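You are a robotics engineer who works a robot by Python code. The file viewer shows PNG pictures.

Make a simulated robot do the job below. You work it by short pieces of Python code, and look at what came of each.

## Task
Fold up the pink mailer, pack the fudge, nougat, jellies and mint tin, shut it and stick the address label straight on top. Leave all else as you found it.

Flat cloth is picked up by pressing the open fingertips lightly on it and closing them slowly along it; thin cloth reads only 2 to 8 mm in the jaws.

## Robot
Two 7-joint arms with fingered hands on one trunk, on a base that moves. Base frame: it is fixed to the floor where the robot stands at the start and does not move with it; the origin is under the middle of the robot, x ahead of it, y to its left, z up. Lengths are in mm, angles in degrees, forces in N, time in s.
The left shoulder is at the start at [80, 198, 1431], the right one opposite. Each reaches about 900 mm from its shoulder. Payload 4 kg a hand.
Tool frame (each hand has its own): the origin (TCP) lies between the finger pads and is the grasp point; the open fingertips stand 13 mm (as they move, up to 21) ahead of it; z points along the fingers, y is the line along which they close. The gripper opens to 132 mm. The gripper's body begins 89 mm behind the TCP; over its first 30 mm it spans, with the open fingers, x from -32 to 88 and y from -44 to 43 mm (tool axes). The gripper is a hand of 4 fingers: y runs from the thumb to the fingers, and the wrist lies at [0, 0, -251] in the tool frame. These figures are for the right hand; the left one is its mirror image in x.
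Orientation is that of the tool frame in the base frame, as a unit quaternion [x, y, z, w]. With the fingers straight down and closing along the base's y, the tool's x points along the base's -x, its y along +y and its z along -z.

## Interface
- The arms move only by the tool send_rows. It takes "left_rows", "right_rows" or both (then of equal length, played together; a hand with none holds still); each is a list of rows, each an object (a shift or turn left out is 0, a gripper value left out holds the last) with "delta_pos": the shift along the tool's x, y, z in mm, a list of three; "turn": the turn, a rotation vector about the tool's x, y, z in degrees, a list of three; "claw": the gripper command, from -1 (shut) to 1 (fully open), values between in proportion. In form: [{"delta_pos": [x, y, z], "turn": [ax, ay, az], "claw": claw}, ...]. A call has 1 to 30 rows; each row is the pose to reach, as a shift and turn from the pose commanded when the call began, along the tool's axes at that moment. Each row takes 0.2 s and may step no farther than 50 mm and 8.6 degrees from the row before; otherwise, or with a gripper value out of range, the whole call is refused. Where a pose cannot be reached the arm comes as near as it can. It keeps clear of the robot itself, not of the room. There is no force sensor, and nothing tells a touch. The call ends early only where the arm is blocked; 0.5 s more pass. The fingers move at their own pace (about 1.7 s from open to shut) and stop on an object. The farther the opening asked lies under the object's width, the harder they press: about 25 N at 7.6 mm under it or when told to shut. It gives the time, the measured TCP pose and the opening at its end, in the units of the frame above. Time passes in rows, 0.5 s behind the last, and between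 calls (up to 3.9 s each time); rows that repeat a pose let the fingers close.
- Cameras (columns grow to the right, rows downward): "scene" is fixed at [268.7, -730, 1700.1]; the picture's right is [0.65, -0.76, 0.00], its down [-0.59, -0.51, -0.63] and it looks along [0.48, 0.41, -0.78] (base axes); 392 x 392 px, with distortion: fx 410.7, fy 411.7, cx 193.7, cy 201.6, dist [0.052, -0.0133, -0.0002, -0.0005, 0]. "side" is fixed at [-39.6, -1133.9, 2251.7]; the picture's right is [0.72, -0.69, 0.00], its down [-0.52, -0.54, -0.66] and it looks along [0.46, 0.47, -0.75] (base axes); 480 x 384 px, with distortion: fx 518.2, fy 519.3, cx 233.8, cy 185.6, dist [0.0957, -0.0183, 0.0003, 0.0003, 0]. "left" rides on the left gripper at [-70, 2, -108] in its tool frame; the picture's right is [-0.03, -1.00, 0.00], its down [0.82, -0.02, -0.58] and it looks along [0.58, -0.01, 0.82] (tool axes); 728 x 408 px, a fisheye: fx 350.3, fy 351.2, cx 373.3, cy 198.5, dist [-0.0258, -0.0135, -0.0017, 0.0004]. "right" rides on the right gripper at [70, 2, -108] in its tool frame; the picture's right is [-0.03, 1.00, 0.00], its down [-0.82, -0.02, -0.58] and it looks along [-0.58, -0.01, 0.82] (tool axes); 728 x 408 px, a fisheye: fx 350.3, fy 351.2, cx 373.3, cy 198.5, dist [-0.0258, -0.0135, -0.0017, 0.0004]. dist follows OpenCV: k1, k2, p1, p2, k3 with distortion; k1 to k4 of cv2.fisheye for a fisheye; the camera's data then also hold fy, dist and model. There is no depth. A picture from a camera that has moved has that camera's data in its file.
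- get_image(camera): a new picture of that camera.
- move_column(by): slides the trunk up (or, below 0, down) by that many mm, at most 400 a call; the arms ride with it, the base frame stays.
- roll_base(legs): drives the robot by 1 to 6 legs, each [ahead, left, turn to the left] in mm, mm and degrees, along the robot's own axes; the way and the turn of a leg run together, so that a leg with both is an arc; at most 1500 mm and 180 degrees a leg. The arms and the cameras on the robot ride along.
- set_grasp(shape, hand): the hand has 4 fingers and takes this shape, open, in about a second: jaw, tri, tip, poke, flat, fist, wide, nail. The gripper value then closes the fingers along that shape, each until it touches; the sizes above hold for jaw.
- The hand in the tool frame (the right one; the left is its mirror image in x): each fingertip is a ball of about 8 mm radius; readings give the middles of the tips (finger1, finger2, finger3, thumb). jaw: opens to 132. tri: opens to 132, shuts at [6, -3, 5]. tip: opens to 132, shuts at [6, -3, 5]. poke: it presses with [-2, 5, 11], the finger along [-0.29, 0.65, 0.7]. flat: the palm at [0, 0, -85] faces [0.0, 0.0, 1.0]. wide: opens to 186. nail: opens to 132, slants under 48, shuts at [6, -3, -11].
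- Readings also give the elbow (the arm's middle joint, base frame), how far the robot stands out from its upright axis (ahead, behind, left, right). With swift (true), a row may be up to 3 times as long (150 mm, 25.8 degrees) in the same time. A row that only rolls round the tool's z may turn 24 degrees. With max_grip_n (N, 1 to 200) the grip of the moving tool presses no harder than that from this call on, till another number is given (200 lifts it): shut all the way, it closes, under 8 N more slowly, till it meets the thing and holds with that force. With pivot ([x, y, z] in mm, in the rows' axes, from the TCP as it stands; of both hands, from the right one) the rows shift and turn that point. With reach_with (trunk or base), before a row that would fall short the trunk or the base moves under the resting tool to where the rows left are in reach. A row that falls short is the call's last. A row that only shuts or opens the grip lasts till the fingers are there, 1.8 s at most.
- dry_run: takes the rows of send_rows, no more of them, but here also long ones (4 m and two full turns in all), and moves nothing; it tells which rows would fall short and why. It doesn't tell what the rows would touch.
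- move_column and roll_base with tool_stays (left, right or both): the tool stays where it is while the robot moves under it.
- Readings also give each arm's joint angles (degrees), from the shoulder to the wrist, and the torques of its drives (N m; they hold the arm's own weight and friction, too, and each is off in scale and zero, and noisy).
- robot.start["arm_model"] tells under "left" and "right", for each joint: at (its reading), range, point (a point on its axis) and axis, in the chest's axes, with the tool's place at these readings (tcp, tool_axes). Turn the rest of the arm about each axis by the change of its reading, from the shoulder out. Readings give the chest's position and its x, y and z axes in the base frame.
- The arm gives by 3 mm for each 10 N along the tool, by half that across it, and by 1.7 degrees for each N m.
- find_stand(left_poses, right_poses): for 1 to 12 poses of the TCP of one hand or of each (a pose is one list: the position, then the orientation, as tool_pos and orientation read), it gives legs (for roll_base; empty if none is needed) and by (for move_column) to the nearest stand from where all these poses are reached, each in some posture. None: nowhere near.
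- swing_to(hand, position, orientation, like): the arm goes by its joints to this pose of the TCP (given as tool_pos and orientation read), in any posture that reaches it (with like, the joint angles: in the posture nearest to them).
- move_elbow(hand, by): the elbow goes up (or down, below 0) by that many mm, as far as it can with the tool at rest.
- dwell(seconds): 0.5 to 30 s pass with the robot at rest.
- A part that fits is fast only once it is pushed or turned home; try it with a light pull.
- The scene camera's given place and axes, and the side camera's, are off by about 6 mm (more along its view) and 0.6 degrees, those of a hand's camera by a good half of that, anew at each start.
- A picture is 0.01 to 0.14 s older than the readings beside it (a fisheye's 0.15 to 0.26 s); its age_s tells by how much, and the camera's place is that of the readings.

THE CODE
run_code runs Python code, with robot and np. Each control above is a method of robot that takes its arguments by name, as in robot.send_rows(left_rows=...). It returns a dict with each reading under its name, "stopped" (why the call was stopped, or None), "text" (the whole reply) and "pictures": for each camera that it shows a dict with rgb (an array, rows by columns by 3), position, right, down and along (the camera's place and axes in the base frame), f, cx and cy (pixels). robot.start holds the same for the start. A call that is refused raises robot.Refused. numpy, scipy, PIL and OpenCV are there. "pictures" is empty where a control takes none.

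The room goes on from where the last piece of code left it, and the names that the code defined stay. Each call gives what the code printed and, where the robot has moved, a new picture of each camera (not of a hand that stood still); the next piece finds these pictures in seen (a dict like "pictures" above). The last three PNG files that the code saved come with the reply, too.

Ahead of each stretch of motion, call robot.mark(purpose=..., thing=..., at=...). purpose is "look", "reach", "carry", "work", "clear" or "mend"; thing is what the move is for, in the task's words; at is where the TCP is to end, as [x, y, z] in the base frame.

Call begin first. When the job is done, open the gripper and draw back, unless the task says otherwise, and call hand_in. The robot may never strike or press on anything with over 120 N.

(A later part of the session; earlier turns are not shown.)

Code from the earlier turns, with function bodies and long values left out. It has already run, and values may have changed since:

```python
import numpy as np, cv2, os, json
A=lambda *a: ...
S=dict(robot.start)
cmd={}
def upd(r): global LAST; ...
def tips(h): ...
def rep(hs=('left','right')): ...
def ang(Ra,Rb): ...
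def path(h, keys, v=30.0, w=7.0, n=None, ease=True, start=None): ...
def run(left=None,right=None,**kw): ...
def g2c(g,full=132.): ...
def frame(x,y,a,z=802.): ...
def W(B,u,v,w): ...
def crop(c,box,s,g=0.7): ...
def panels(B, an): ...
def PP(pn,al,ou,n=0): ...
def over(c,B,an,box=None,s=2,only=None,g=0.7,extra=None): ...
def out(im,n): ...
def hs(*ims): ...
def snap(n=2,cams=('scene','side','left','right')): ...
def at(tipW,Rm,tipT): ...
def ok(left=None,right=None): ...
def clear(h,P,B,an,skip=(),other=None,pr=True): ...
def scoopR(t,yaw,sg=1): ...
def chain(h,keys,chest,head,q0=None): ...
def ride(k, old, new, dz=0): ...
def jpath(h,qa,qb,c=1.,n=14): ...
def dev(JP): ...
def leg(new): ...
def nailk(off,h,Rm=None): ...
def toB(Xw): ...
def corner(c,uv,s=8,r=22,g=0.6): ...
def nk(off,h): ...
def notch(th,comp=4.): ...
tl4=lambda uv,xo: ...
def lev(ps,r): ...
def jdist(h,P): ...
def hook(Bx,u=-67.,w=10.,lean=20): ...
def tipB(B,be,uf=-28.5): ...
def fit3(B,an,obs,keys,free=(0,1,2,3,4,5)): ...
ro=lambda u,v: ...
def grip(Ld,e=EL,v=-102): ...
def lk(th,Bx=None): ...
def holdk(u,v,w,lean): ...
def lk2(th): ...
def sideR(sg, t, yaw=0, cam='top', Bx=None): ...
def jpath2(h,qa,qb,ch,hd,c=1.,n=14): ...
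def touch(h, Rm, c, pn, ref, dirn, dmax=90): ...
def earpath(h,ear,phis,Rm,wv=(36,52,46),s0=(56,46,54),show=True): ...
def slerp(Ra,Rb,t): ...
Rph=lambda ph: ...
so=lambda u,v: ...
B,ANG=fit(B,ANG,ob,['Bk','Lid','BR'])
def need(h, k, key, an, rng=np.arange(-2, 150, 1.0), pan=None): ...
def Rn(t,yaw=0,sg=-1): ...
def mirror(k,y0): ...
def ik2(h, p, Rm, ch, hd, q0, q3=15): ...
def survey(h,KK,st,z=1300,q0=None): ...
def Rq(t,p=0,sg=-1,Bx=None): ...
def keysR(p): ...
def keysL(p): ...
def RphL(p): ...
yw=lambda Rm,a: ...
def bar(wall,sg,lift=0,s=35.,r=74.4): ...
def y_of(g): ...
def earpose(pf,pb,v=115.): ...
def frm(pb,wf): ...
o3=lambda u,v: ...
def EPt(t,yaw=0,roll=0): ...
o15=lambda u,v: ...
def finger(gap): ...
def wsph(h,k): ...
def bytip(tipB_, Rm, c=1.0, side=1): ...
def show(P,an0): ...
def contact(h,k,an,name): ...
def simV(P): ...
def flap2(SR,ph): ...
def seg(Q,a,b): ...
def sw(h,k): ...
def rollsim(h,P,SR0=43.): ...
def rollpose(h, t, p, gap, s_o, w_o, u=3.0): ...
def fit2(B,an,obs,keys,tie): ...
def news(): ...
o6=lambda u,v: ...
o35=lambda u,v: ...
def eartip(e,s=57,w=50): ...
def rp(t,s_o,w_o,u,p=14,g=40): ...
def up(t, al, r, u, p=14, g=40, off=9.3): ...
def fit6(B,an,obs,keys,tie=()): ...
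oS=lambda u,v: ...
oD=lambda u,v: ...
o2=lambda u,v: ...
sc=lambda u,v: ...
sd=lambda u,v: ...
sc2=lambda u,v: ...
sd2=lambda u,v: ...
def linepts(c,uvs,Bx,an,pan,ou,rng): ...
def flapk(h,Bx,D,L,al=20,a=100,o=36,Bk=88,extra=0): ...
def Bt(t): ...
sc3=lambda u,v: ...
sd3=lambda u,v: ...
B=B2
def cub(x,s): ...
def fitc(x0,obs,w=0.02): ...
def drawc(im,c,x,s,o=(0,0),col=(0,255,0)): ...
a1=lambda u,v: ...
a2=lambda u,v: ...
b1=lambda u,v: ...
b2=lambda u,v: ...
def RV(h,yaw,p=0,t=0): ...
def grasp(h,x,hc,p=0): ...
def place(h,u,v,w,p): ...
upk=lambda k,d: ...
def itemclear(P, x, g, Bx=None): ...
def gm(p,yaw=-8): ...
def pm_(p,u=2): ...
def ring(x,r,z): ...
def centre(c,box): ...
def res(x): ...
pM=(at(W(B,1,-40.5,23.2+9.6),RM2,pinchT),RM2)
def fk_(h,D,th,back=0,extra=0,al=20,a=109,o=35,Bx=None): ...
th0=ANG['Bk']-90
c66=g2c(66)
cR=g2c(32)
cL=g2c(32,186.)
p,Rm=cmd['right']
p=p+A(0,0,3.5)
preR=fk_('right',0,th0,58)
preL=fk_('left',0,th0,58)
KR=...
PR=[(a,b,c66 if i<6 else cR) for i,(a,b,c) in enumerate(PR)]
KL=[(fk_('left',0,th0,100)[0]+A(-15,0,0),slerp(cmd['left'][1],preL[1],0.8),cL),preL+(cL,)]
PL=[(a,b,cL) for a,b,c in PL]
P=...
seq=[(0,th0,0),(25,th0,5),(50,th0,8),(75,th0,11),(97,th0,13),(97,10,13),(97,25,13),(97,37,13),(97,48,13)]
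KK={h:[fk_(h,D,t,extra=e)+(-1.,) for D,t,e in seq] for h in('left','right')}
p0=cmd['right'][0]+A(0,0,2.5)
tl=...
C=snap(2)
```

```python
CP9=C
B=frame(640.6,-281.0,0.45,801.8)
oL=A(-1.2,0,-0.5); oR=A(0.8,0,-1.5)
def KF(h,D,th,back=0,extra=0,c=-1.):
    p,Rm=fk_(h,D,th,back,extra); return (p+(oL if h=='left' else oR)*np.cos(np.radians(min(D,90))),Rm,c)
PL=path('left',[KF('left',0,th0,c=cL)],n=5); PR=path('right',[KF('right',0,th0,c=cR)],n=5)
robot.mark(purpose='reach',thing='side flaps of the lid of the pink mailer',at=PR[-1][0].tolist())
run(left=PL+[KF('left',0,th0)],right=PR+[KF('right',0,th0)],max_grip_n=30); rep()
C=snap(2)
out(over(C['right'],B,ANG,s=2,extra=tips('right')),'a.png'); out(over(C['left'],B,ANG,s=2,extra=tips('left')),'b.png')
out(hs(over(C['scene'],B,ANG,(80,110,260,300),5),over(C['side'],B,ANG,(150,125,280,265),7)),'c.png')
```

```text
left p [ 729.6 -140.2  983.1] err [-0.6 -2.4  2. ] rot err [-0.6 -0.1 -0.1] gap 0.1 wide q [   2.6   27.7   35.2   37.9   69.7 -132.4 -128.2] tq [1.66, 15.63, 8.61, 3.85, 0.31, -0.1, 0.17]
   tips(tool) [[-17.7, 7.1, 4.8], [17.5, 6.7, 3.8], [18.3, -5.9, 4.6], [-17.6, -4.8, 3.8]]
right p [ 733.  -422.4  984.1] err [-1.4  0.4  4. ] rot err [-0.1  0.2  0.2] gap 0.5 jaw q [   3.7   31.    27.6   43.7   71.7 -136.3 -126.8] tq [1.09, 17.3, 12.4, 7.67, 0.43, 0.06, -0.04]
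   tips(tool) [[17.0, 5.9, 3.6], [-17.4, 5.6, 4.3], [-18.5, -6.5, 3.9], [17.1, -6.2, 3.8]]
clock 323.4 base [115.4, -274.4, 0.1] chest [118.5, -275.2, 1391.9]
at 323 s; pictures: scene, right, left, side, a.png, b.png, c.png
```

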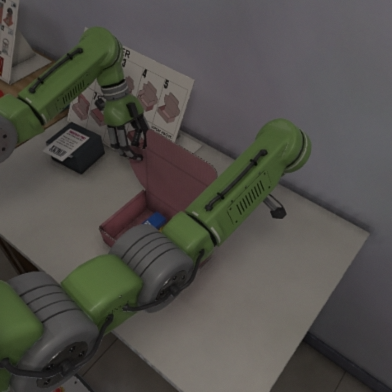

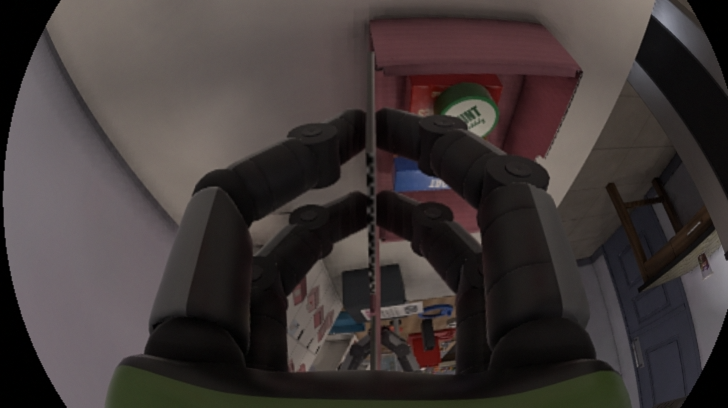

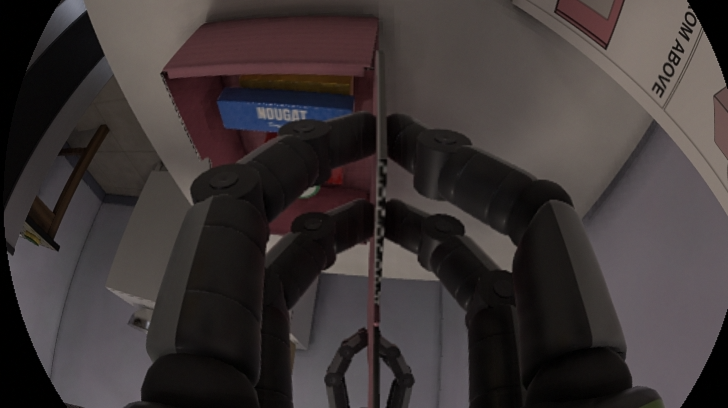

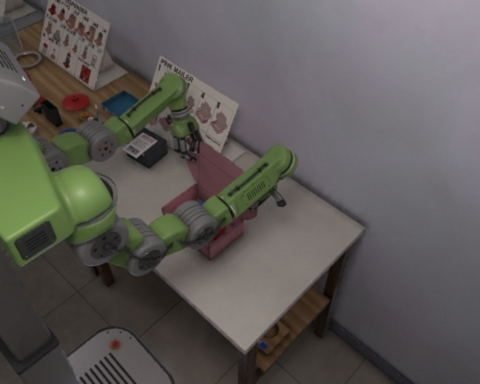

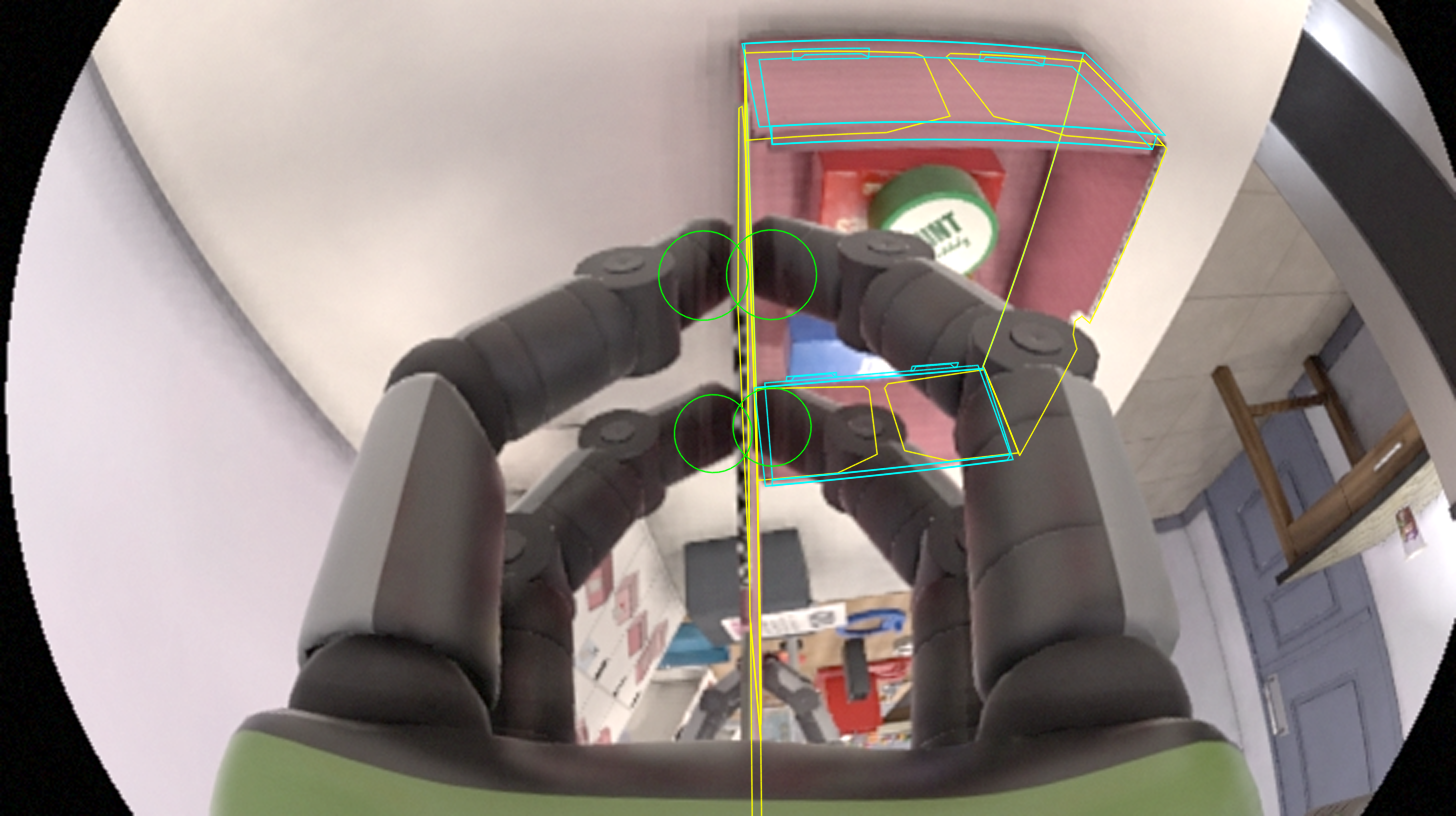

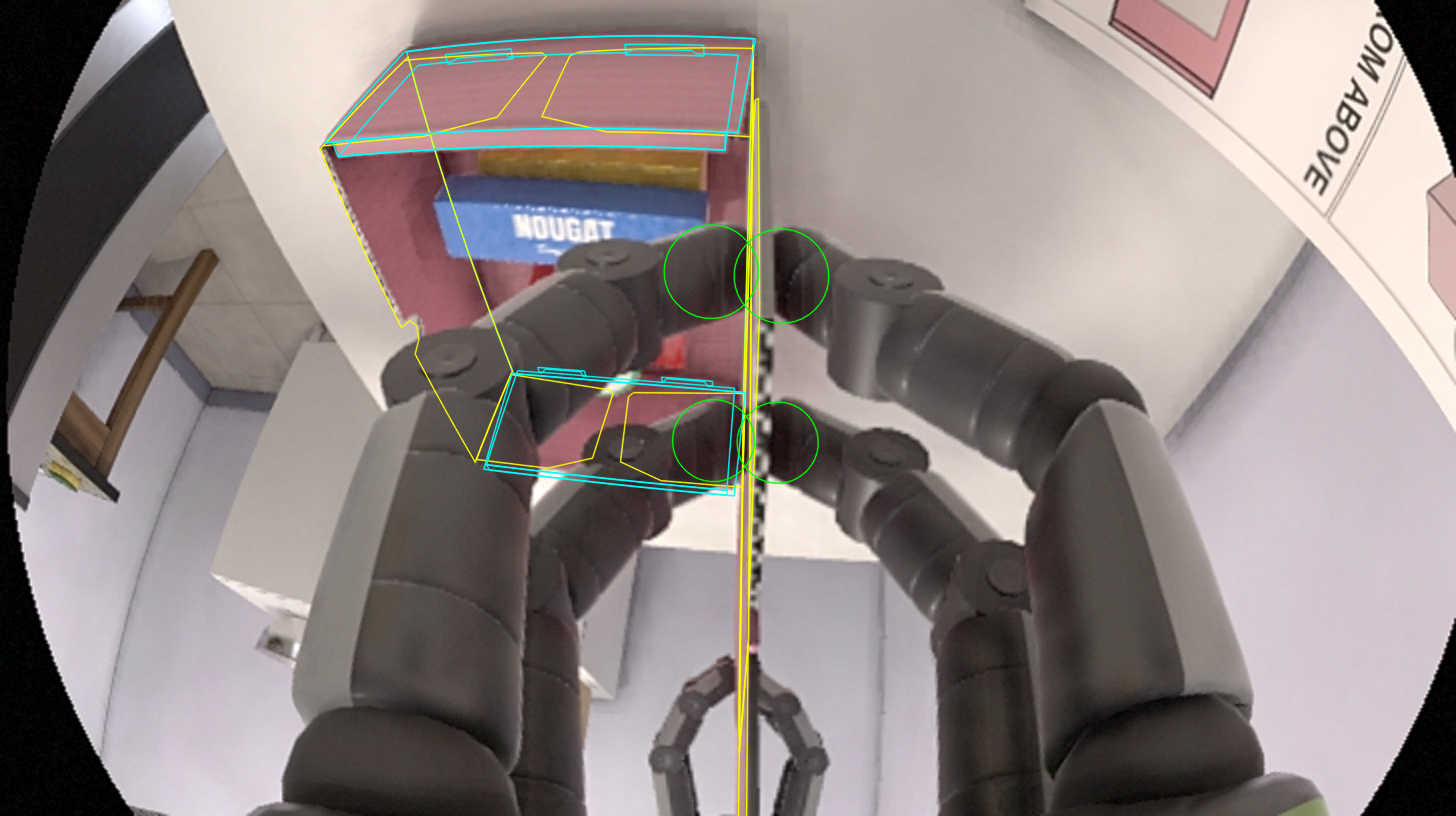

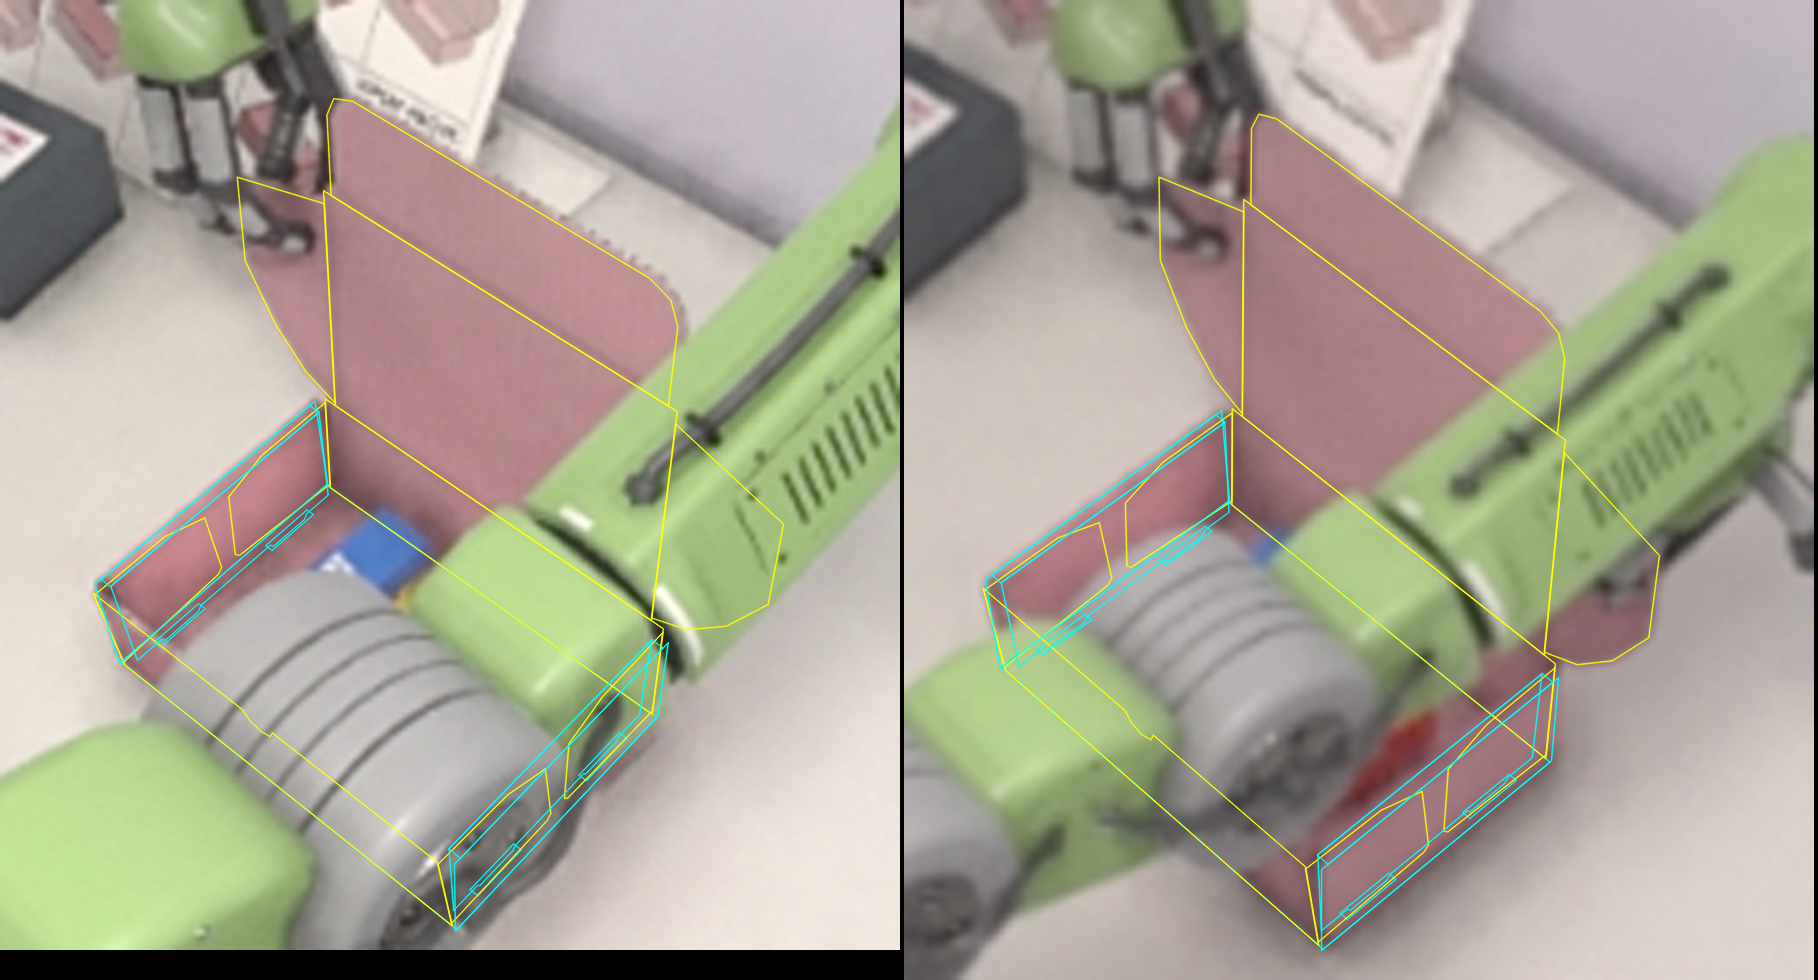

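```python
GO={'left':33.0,'right':34.6}
def KF(h,D,th,back=0,extra=0,c=-1.):
    p,Rm=fk_(h,D,th,back,extra,a=109.3,o=GO[h]); return (p,Rm,c)
N=15; s=np.arange(1,N+1)/N; a_e=0.13; s=np.where(s<a_e,s*s/(2*a_e),np.where(s>1-a_e,1-a_e-(1-s)**2/(2*a_e),s-a_e/2))/(1-a_e)
PL=[KF('left',97*t,th0,extra=9*t) for t in s]; PR=[KF('right',97*t,th0,extra=9*t) for t in s]
print(max(ang(a[1],b[1]) for a,b in zip(PL,PL[1:])),ok(left=PL,right=PR))
robot.mark(purpose='work',thing='side flaps of the lid of the pink mailer: fold in',at=PR[-1][0].tolist())
run(left=PL,right=PR); rep()
C=snap(2)
an=dict(ANG,DL=97,DR=97)
out(over(C['right'],B,an,s=2),'a.png'); out(over(C['left'],B,an,s=2),'b.png')
out(hs(over(C['scene'],B,an,(80,110,260,300),5),over(C['side'],B,an,(150,125,280,265),7)),'c.png')
```

```text
8.122605363984702 every row is in reach
left p [ 697.7 -179.   986.9] err [ 0.  -3.2  2.3] rot err [-0.4 -0.2 -0.4] gap 0.1 wide q [ -15.9   -3.2   61.6   50.7   30.7 -117.8  -20.5] tq [4.81, 9.63, 7.66, 3.65, -1.66, -1.19, 0.4]
   tips(tool) [[-17.7, 7.1, 4.8], [17.9, 9.9, 4.7], [17.7, -2.6, 4.0], [-18.3, -5.8, 3.6]]
right p [ 695.8 -382.3  987.1] err [-1.9  2.8  2.4] rot err [-0.  -0.4  0.6] gap 0.5 jaw q [ -14.4   -0.2   51.1   62.2   34.1 -123.5  -20.4] tq [5.2, 11.94, 12.34, 8.06, -2.17, -1.08, 0.32]
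   tips(tool) [[17.0, 5.9, 3.6], [-18.3, 7.8, 6.0], [-18.0, -4.1, 4.7], [17.1, -6.2, 3.8]]
clock 326.9 base [115.5, -274.4, 0.1] chest [117.6, -275.1, 1390.4]
at 327 s; pictures: scene, right, left, side, a.png, b.png, c.png
```

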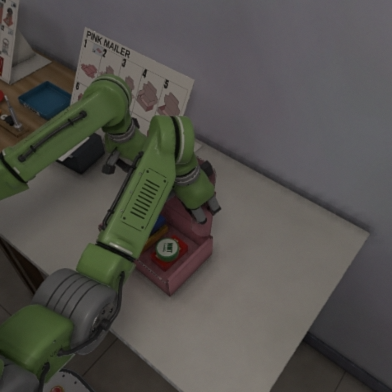

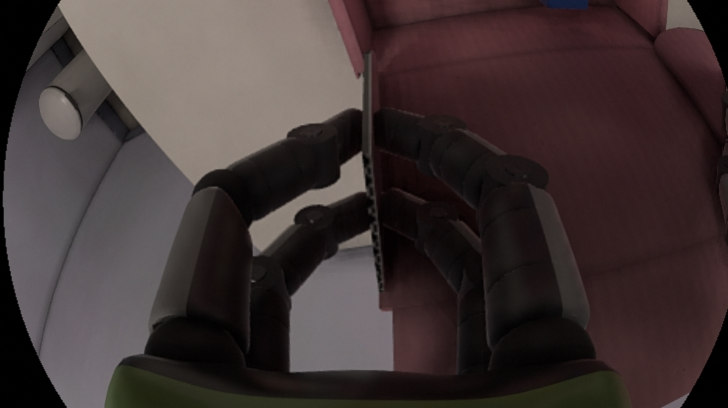

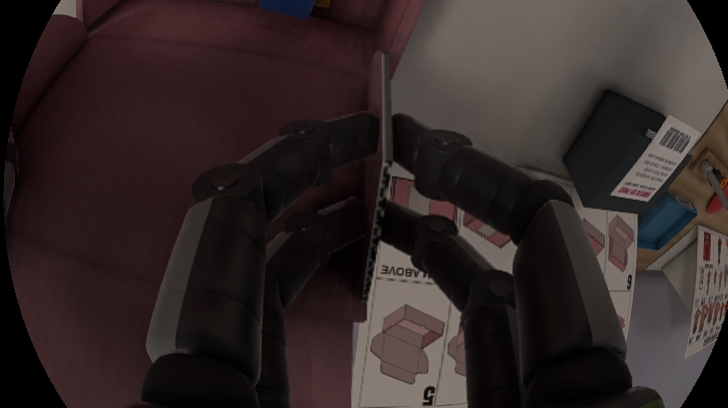

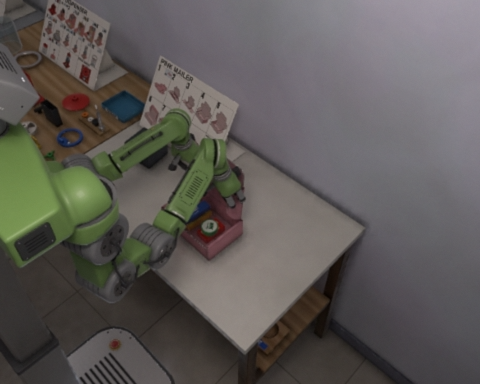

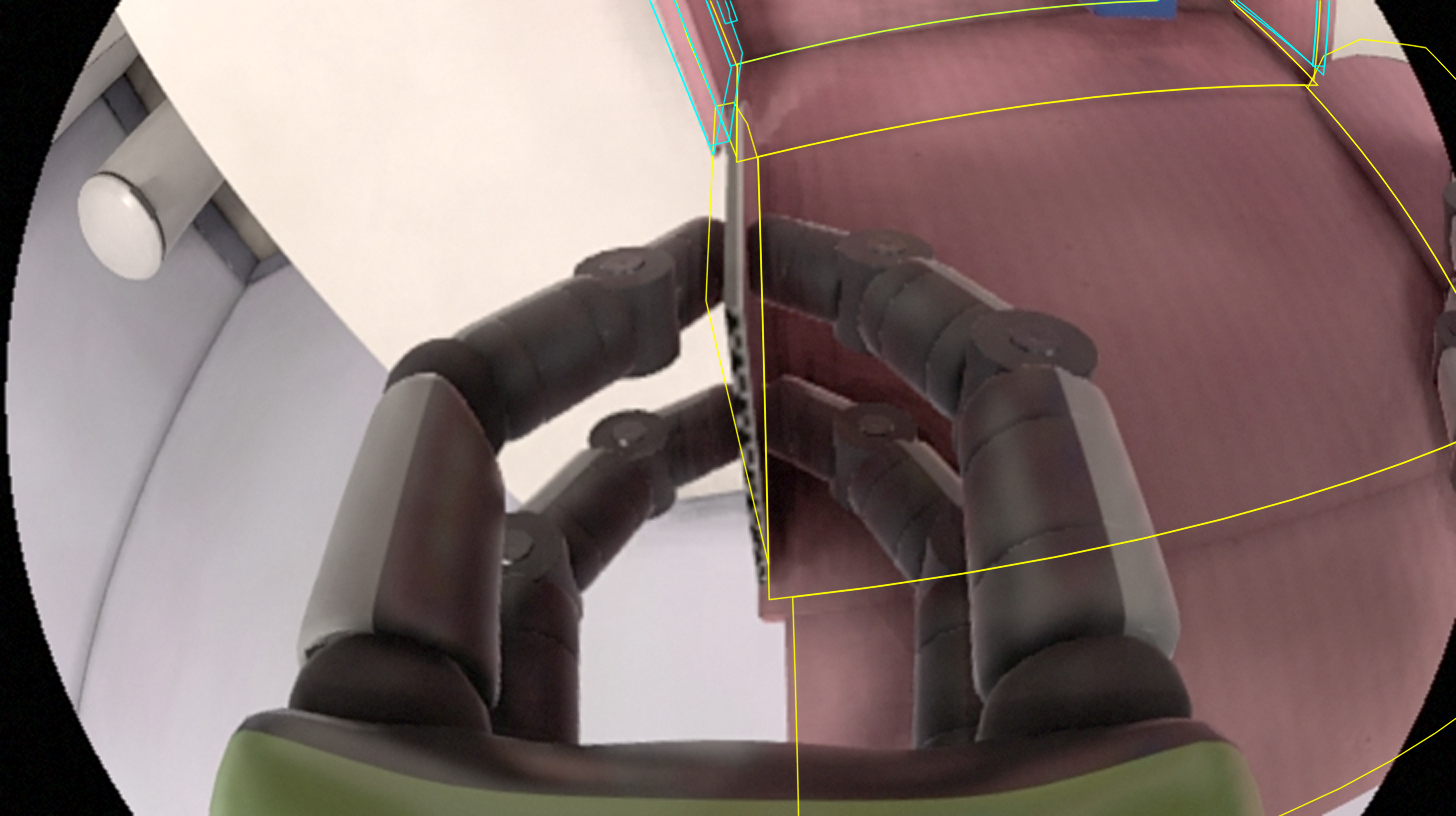

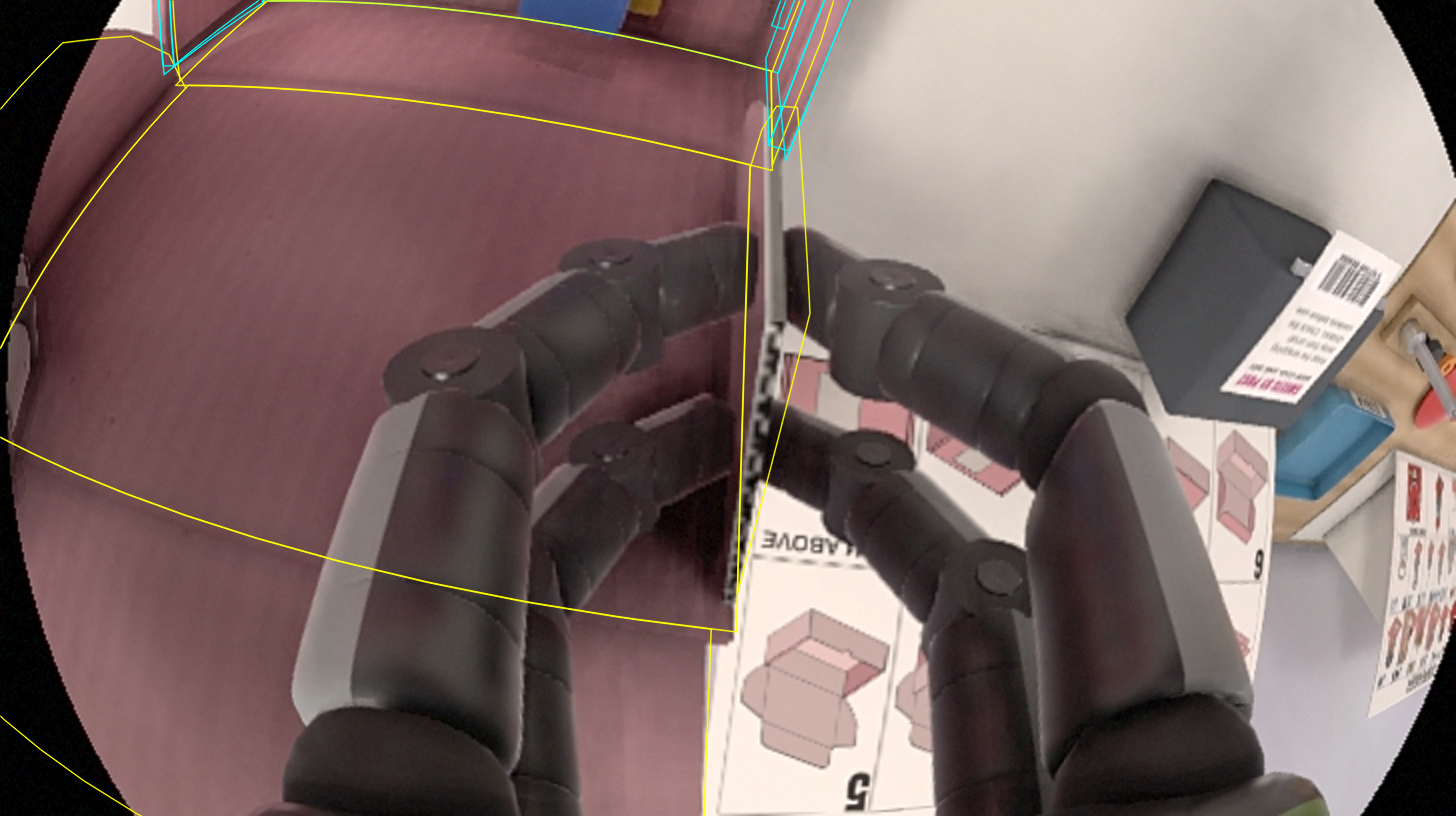

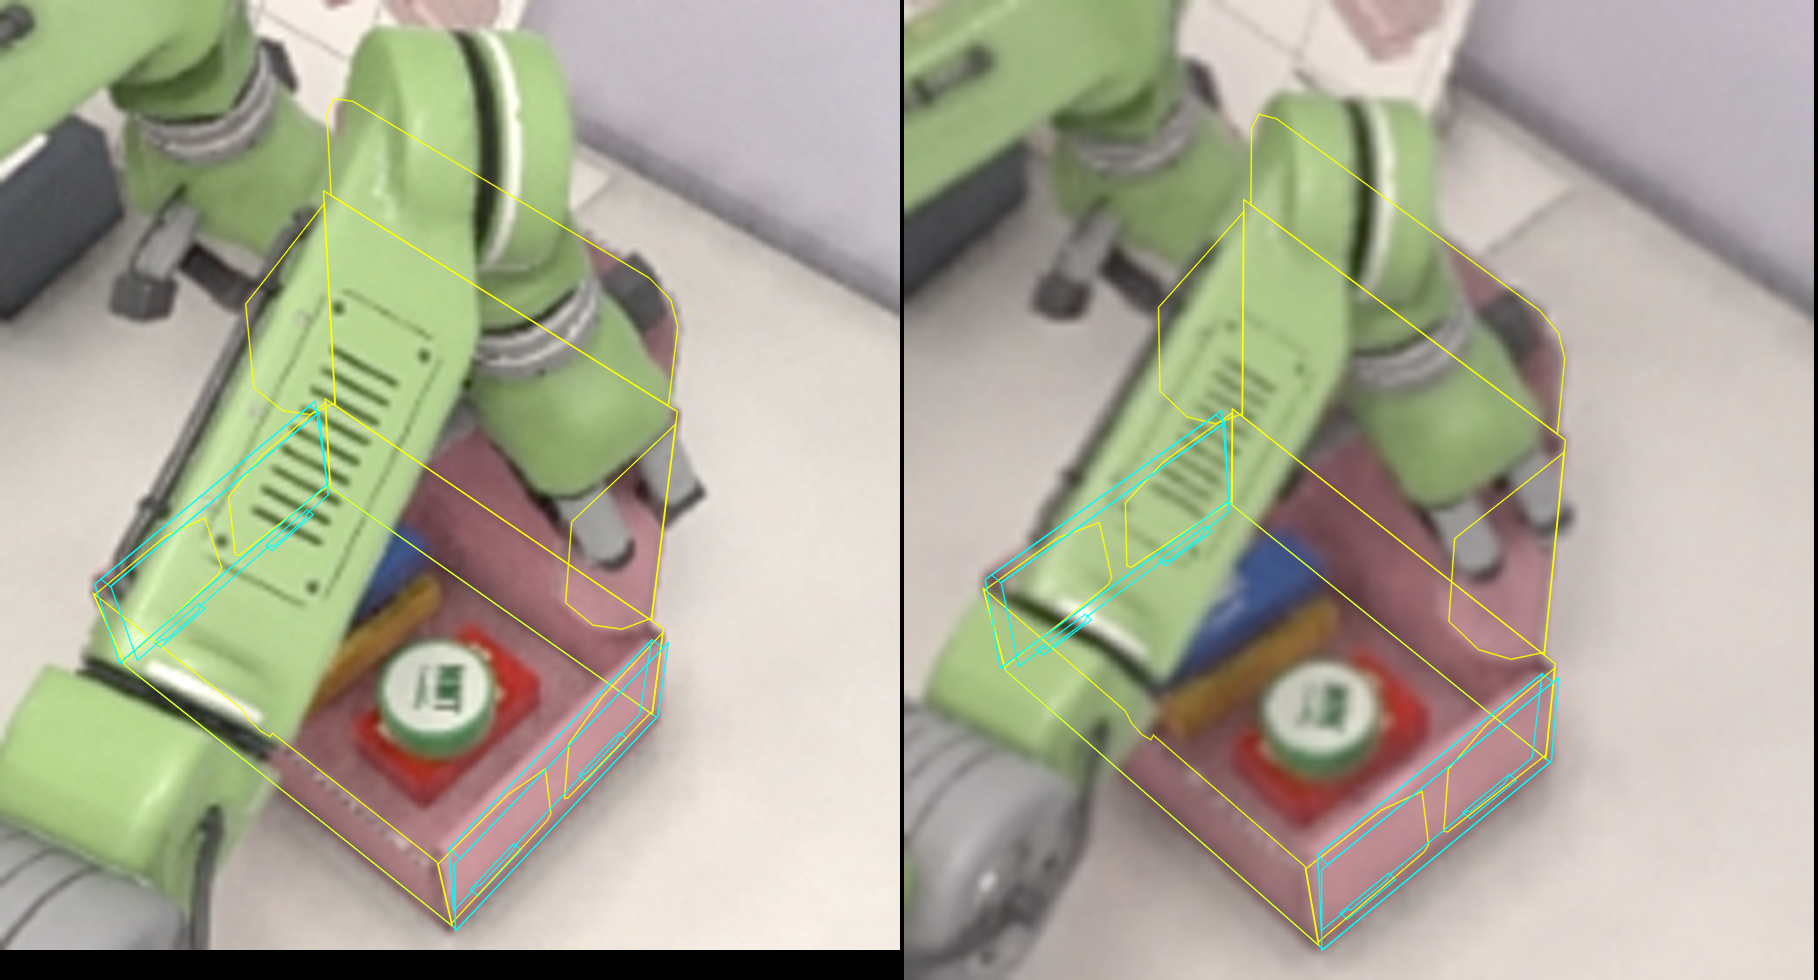

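```python
N=10; s=np.arange(1,N+1)/N; a_e=0.2; s=np.where(s<a_e,s*s/(2*a_e),np.where(s>1-a_e,1-a_e-(1-s)**2/(2*a_e),s-a_e/2))/(1-a_e)
TH=50.
mk=lambda h,t: KF(h,97+3*min(1,3*t),th0+(TH-th0)*t,extra=9-5*min(1,3*t))
PL=[mk('left',t) for t in s]; PR=[mk('right',t) for t in s]
print(ok(left=PL,right=PR))
for h,P in(('left',PL),('right',PR)): print([clear(h,[k],B,{**ANG,'DL':100,'DR':100,'Lid':(TH-th0)*t},skip=('DL','DR','Lid','Tk'),pr=False)[0] for k,t in zip(P,s)])
robot.mark(purpose='work',thing='lid of the pink mailer: swing down with its flaps inside',at=PR[-1][0].tolist())
run(left=PL,right=PR); rep()
C=snap(2)
an=dict(ANG,DL=100,DR=100,Lid=TH-th0)
out(over(C['right'],B,an,s=2),'a.png'); out(over(C['left'],B,an,s=2),'b.png')
out(hs(over(C['scene'],B,an,(60,130,240,310),5),over(C['side'],B,an,(140,135,270,275),7)),'c.png')
```

```text
every row is in reach
['TL:90', 'TL:86', 'TL:79', 'TL:71', 'TL:61', 'TL:51', 'TL:40', 'TL:28', 'TL:19', 'TL:15']
['TR:90', 'TR:86', 'TR:79', 'TR:70', 'TR:61', 'TR:50', 'TR:39', 'TR:27', 'TR:18', 'TR:15']
left p [ 617.4 -180.   922. ] err [ 0.3 -1.8  3.7] rot err [-0.5 -0.1 -0. ] gap 0.1 wide q [-33.6 -34.2  29.5  87.9 -54.1 -46.5   9.9] tq [2.2, 1.35, 4.03, 3.66, -0.25, -0.42, 0.25]
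   tips(tool) [[-17.7, 7.1, 4.8], [18.2, 8.3, 4.9], [17.7, -2.6, 4.0], [-18.3, -5.8, 3.6]]
right p [ 615.5 -385.   918.7] err [-2.2 -1.1  1.6] rot err [-0.4  0.   0.5] gap 0.0 jaw q [-29.9 -31.   18.7  96.7 -51.7 -42.4   2.6] tq [1.49, 2.75, 6.95, 8.5, -0.84, -0.27, 0.14]
   tips(tool) [[17.0, 5.9, 3.6], [-18.5, 6.4, 4.0], [-17.5, -5.2, 4.6], [17.1, -6.2, 3.8]]
clock 329.3 base [115.4, -274.4, 0.1] chest [114.0, -275.3, 1389.3]
at 329 s; pictures: scene, right, left, side, a.png, b.png, c.png
```

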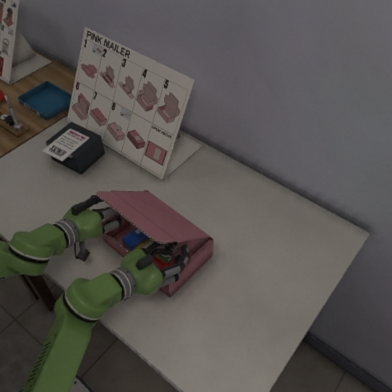

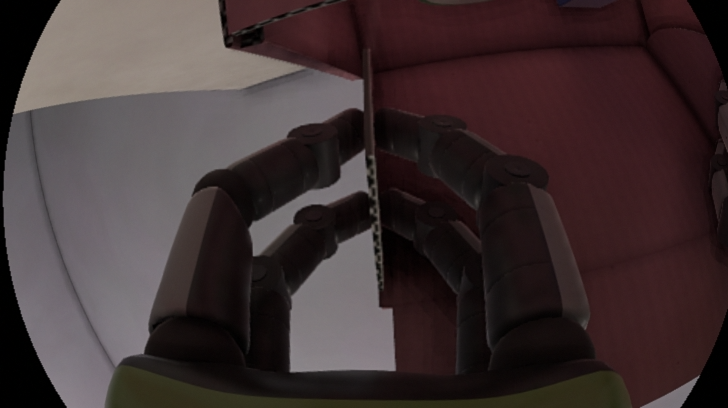

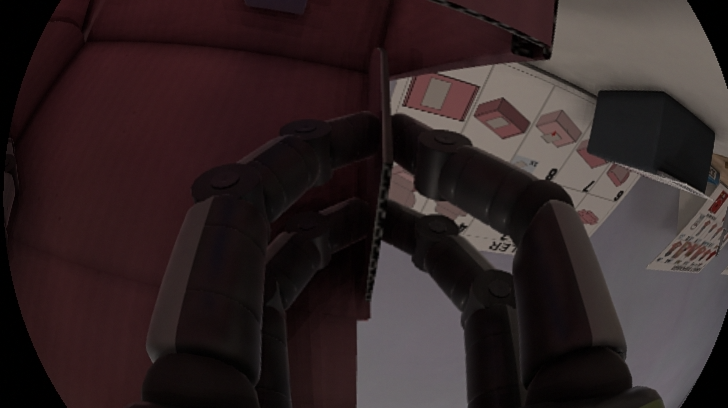

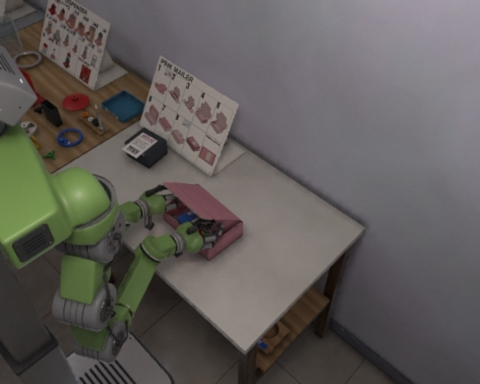

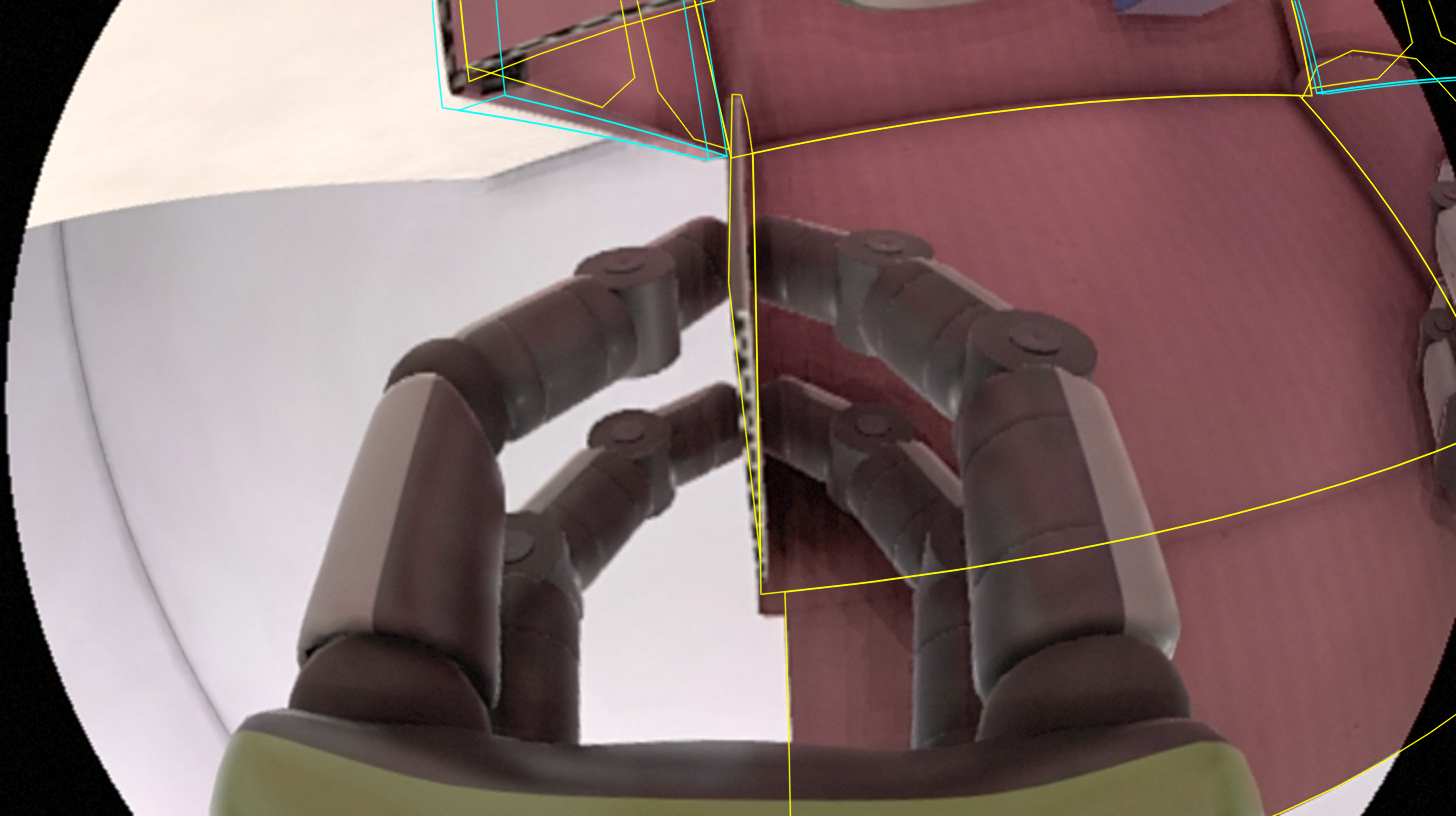

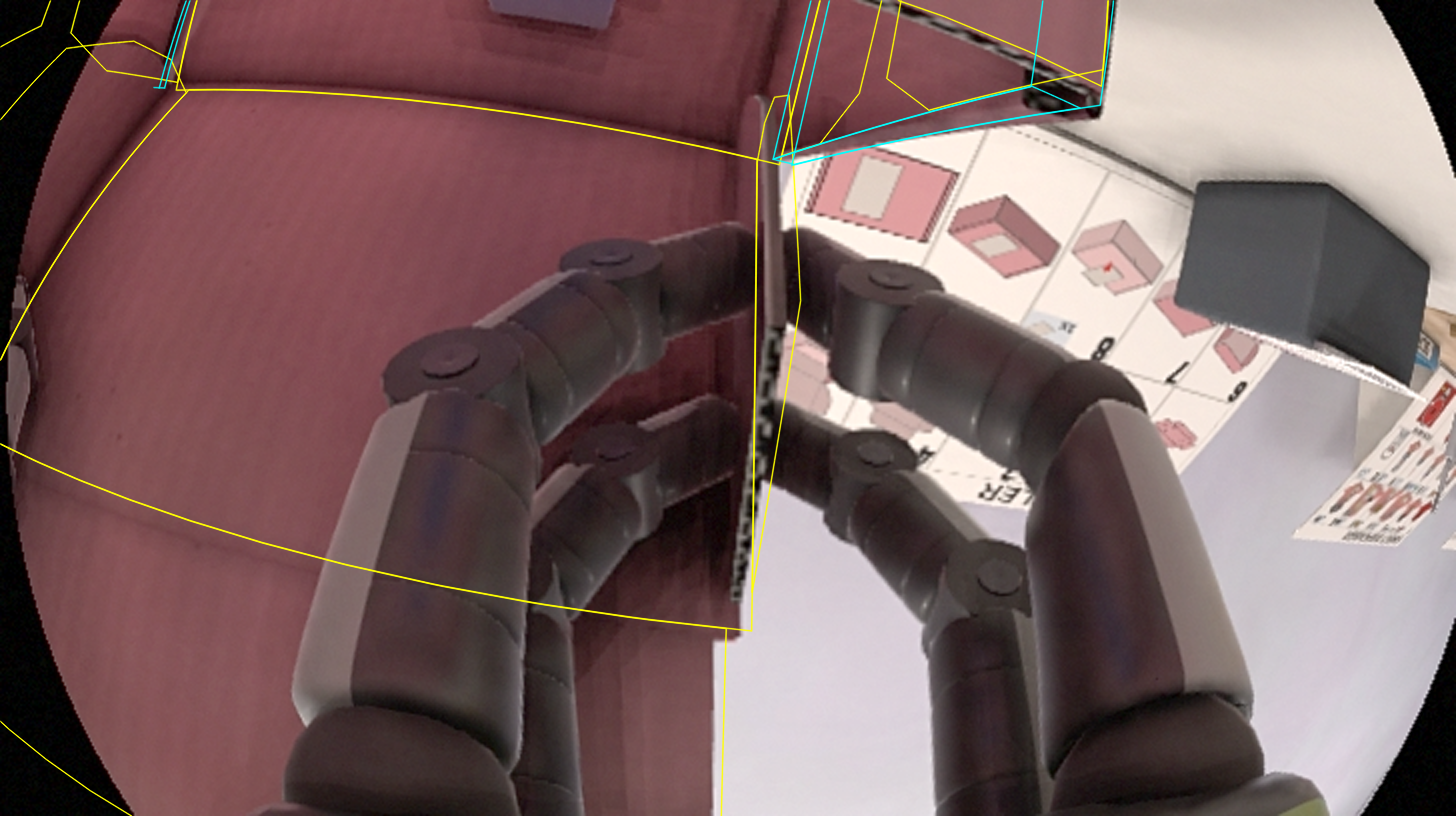

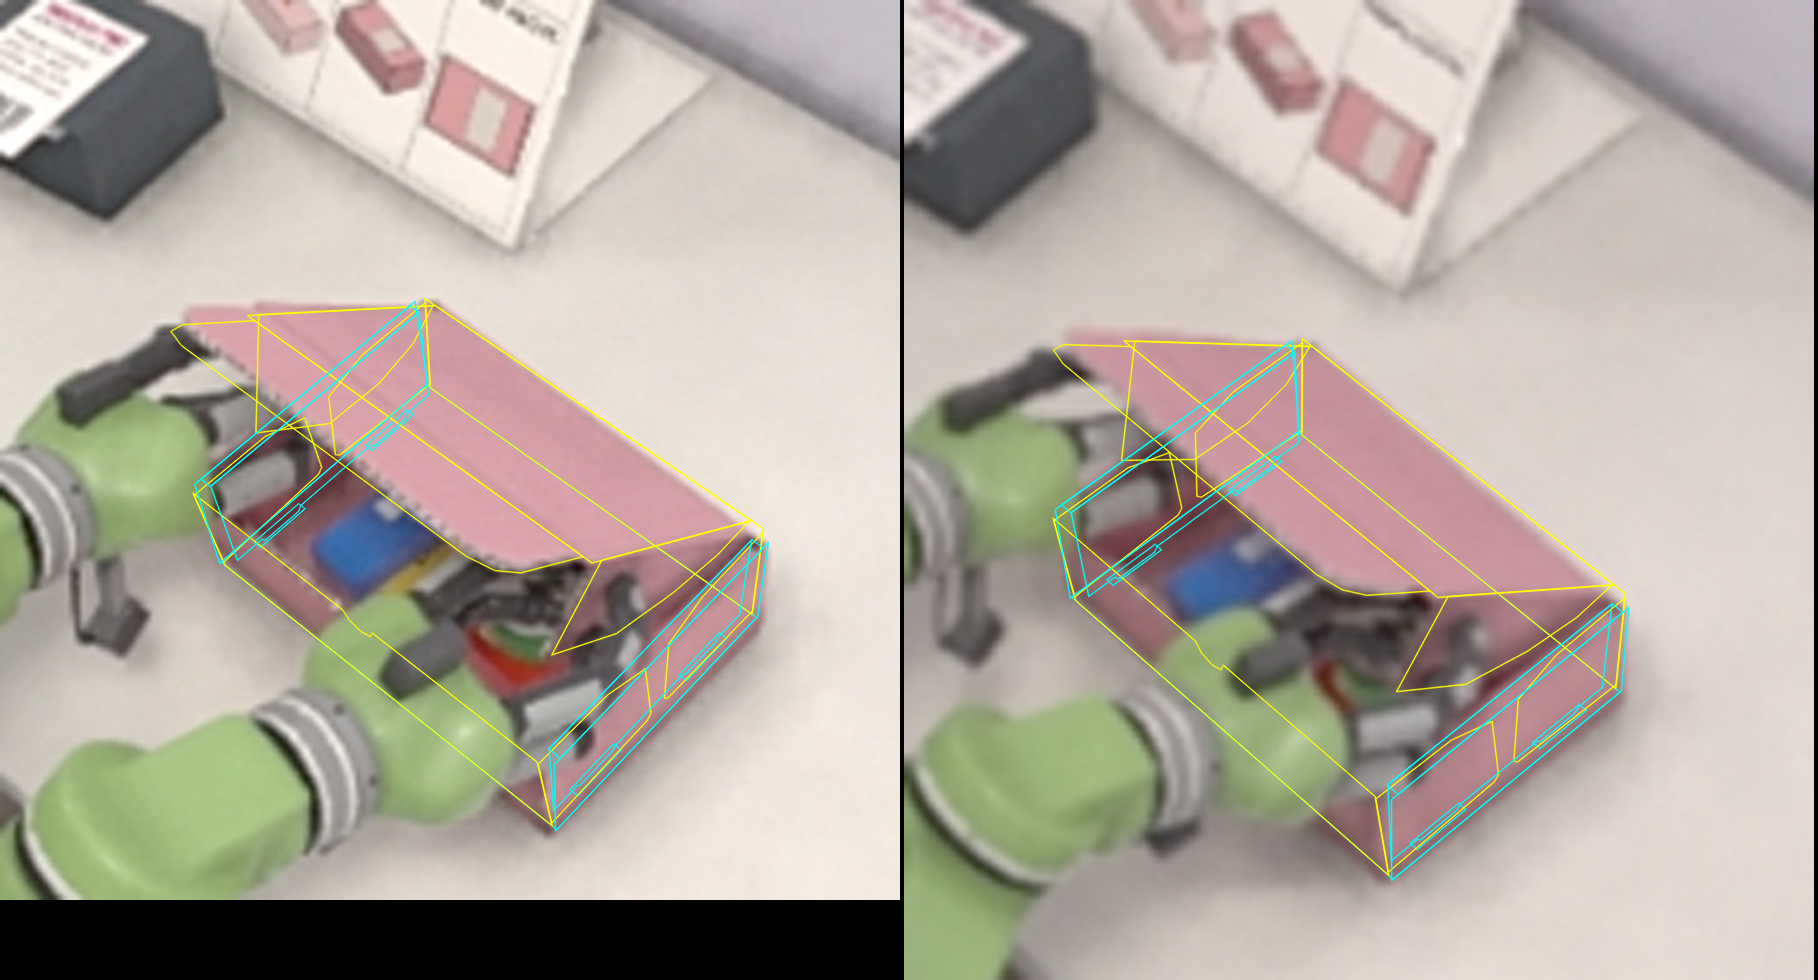

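```python
c24L=g2c(26,186.); c24R=g2c(26)
thN=47.5
an=dict(ANG,DL=88,DR=88,Lid=thN-th0)
def KG(h,back,c,dv=0): 
    p,Rm,_=KF(h,90,TH-1,back,0); return (p+B[1]@A(0,dv if h=='left' else -dv,0),Rm,c)
RA=Rq(45,3,1); holdA=W(B,-12,128,78.6)
KL=[KG('left',34,c24L),(KG('left',40,c24L,48)[0],slerp(KG('left',0,0)[1],RA,0.25),c24L),(W(B,-35,160,108),slerp(KG('left',0,0)[1],RA,0.8),c24L),(holdA+A(0,6,11),RA,c24L)]
def tuckpose(th,T,s,p,v=-5.,off=10.3):
    pn=panels(B,{**ANG,'Lid':th+90-ANG['Bk'],'Tk':T})['Tk']; Rm=RV('right',0.45,p)
    return (at(PP(pn,v,s,-off),Rm,(-18,0,5)),Rm,-1.)
preT=tuckpose(thN,0,56,30,off=28)
R0=KG('right',0,0)[1]
KR=[KG('right',34,c24R),(KG('right',40,c24R,55)[0],slerp(R0,preT[1],0.1),c24R),(W(B,-66,-168,190),slerp(R0,preT[1],0.55),c24R),(W(B,-66,-135,258),slerp(R0,preT[1],0.9),c24R),(preT[0]+A(0,-45,12),preT[1],c24R),(preT[0],preT[1],c24R)]
stL=KG('left',0,c24L); stR=KG('right',0,c24R)
PR=path('right',KR,v=30,w=6.5,start=stR); PL=path('left',KL,n=len(PR),start=stL)
PL=[(a,b,c24L if i<8 else -1.) for i,(a,b,c) in enumerate(PL)]; PR=[(a,b,c24R if i<6 else -1.) for i,(a,b,c) in enumerate(PR)]
clear('left',[stL]+PL,B,an,other=[stR]+PR); clear('right',[stR]+PR,B,an); print(ok(left=[stL]+PL,right=[stR]+PR))
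for h,P in(('left',PL),('right',PR)): print([np.round(o[0][[0,1,2,3,5,6]]).astype(int).tolist() for o in chain(h,[k[:2] for k in P[::2]],None,None)])
```

```text
left Lid:9 DL:10 DL:10 DL:13 DL:5 DL:18 DL:22 DL:22 DL:22 DL:31 DL:30 DL:29 DL:29 DL:26 DL:15 DL:7 DL:4
right DR:10 DR:10 DR:10 DR:8 DR:19 DR:30 Tk:25 Tk:31 Tk:40 Tk:39 Tk:34 Tk:20 Tk:8 Tk:1 Tk:-2 Tk:-2 Tk:-1
every row is in reach
[[-28, -40, 34, 88, -35, -13], [-28, -47, 38, 93, -36, -18], [-6, -49, 38, 101, -39, -77], [5, -46, 43, 99, -62, -85], [12, -40, 48, 90, -82, -80], [15, -30, 52, 76, -99, -73], [17, -17, 51, 60, -112, -67], [14, -4, 45, 47, -116, -63]]
[[-23, -35, 23, 96, -31, -22], [-24, -42, 25, 101, -32, -24], [-8, -47, 31, 104, -32, -65], [-6, -51, 46, 109, -63, -66], [-9, -52, 65, 104, -95, -53], [-17, -48, 74, 96, -109, -41], [-28, -43, 74, 87, -112, -30], [-35, -38, 73, 82, -111, -23]]
at 329 s; pictures: scene, side
```

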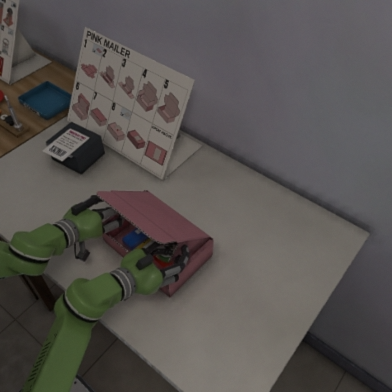

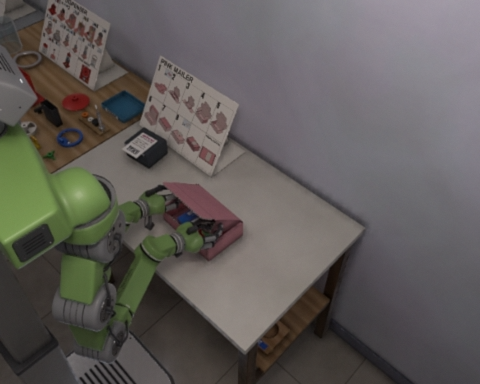

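```python
KL=[KF('left',95,TH-0.5,0,2),KF('left',91,TH-0.5,0,0)]; KR=[KF('right',95,TH-0.5,0,2),KF('right',91,TH-0.5,0,0)]
robot.mark(purpose='clear',thing='side flaps of the lid of the pink mailer',at=(KR[-1][0]+A(-80,0,0)).tolist())
run(left=KL+[KL[-1][:2]+(c24L,)],right=KR+[KR[-1][:2]+(c24R,)]); rep()
C=snap(2)
out(over(C['right'],B,an,s=2),'a.png'); out(over(C['left'],B,an,s=2),'b.png')
out(hs(over(C['scene'],B,an,(60,130,240,310),5),over(C['side'],B,an,(140,135,270,275),7)),'c.png')
```

```text
left p [ 618.6 -175.5  920. ] err [ 1.3 -2.5  1. ] rot err [-0.5 -0.1  0.4] gap 25.1 wide q [-28.4 -37.3  31.4  87.7 -54.7 -35.5  -8.4] tq [1.13, 1.64, 4.85, 4.25, -0.22, 0.14, -0.01]
   tips(tool) [[-18.3, 21.0, 5.6], [17.9, 21.4, 5.1], [18.0, -20.8, 5.8], [-17.9, -21.0, 5.2]]
right p [ 616.2 -389.7  918.2] err [-1.8 -0.4  0.5] rot err [-0.1 -0.  -0.2] gap 25.5 jaw q [-24.  -33.7  20.9  95.9 -49.7 -31.3 -17.8] tq [0.85, 2.17, 6.54, 7.73, -0.27, 0.39, -0.1]
   tips(tool) [[17.9, 19.7, 5.1], [-17.8, 21.5, 5.3], [-18.5, -21.3, 4.6], [18.5, -21.3, 6.2]]
clock 331.9 base [115.4, -274.4, 0.1] chest [114.2, -275.2, 1389.2]
at 332 s; pictures: scene, right, left, side, a.png, b.png, c.png
```

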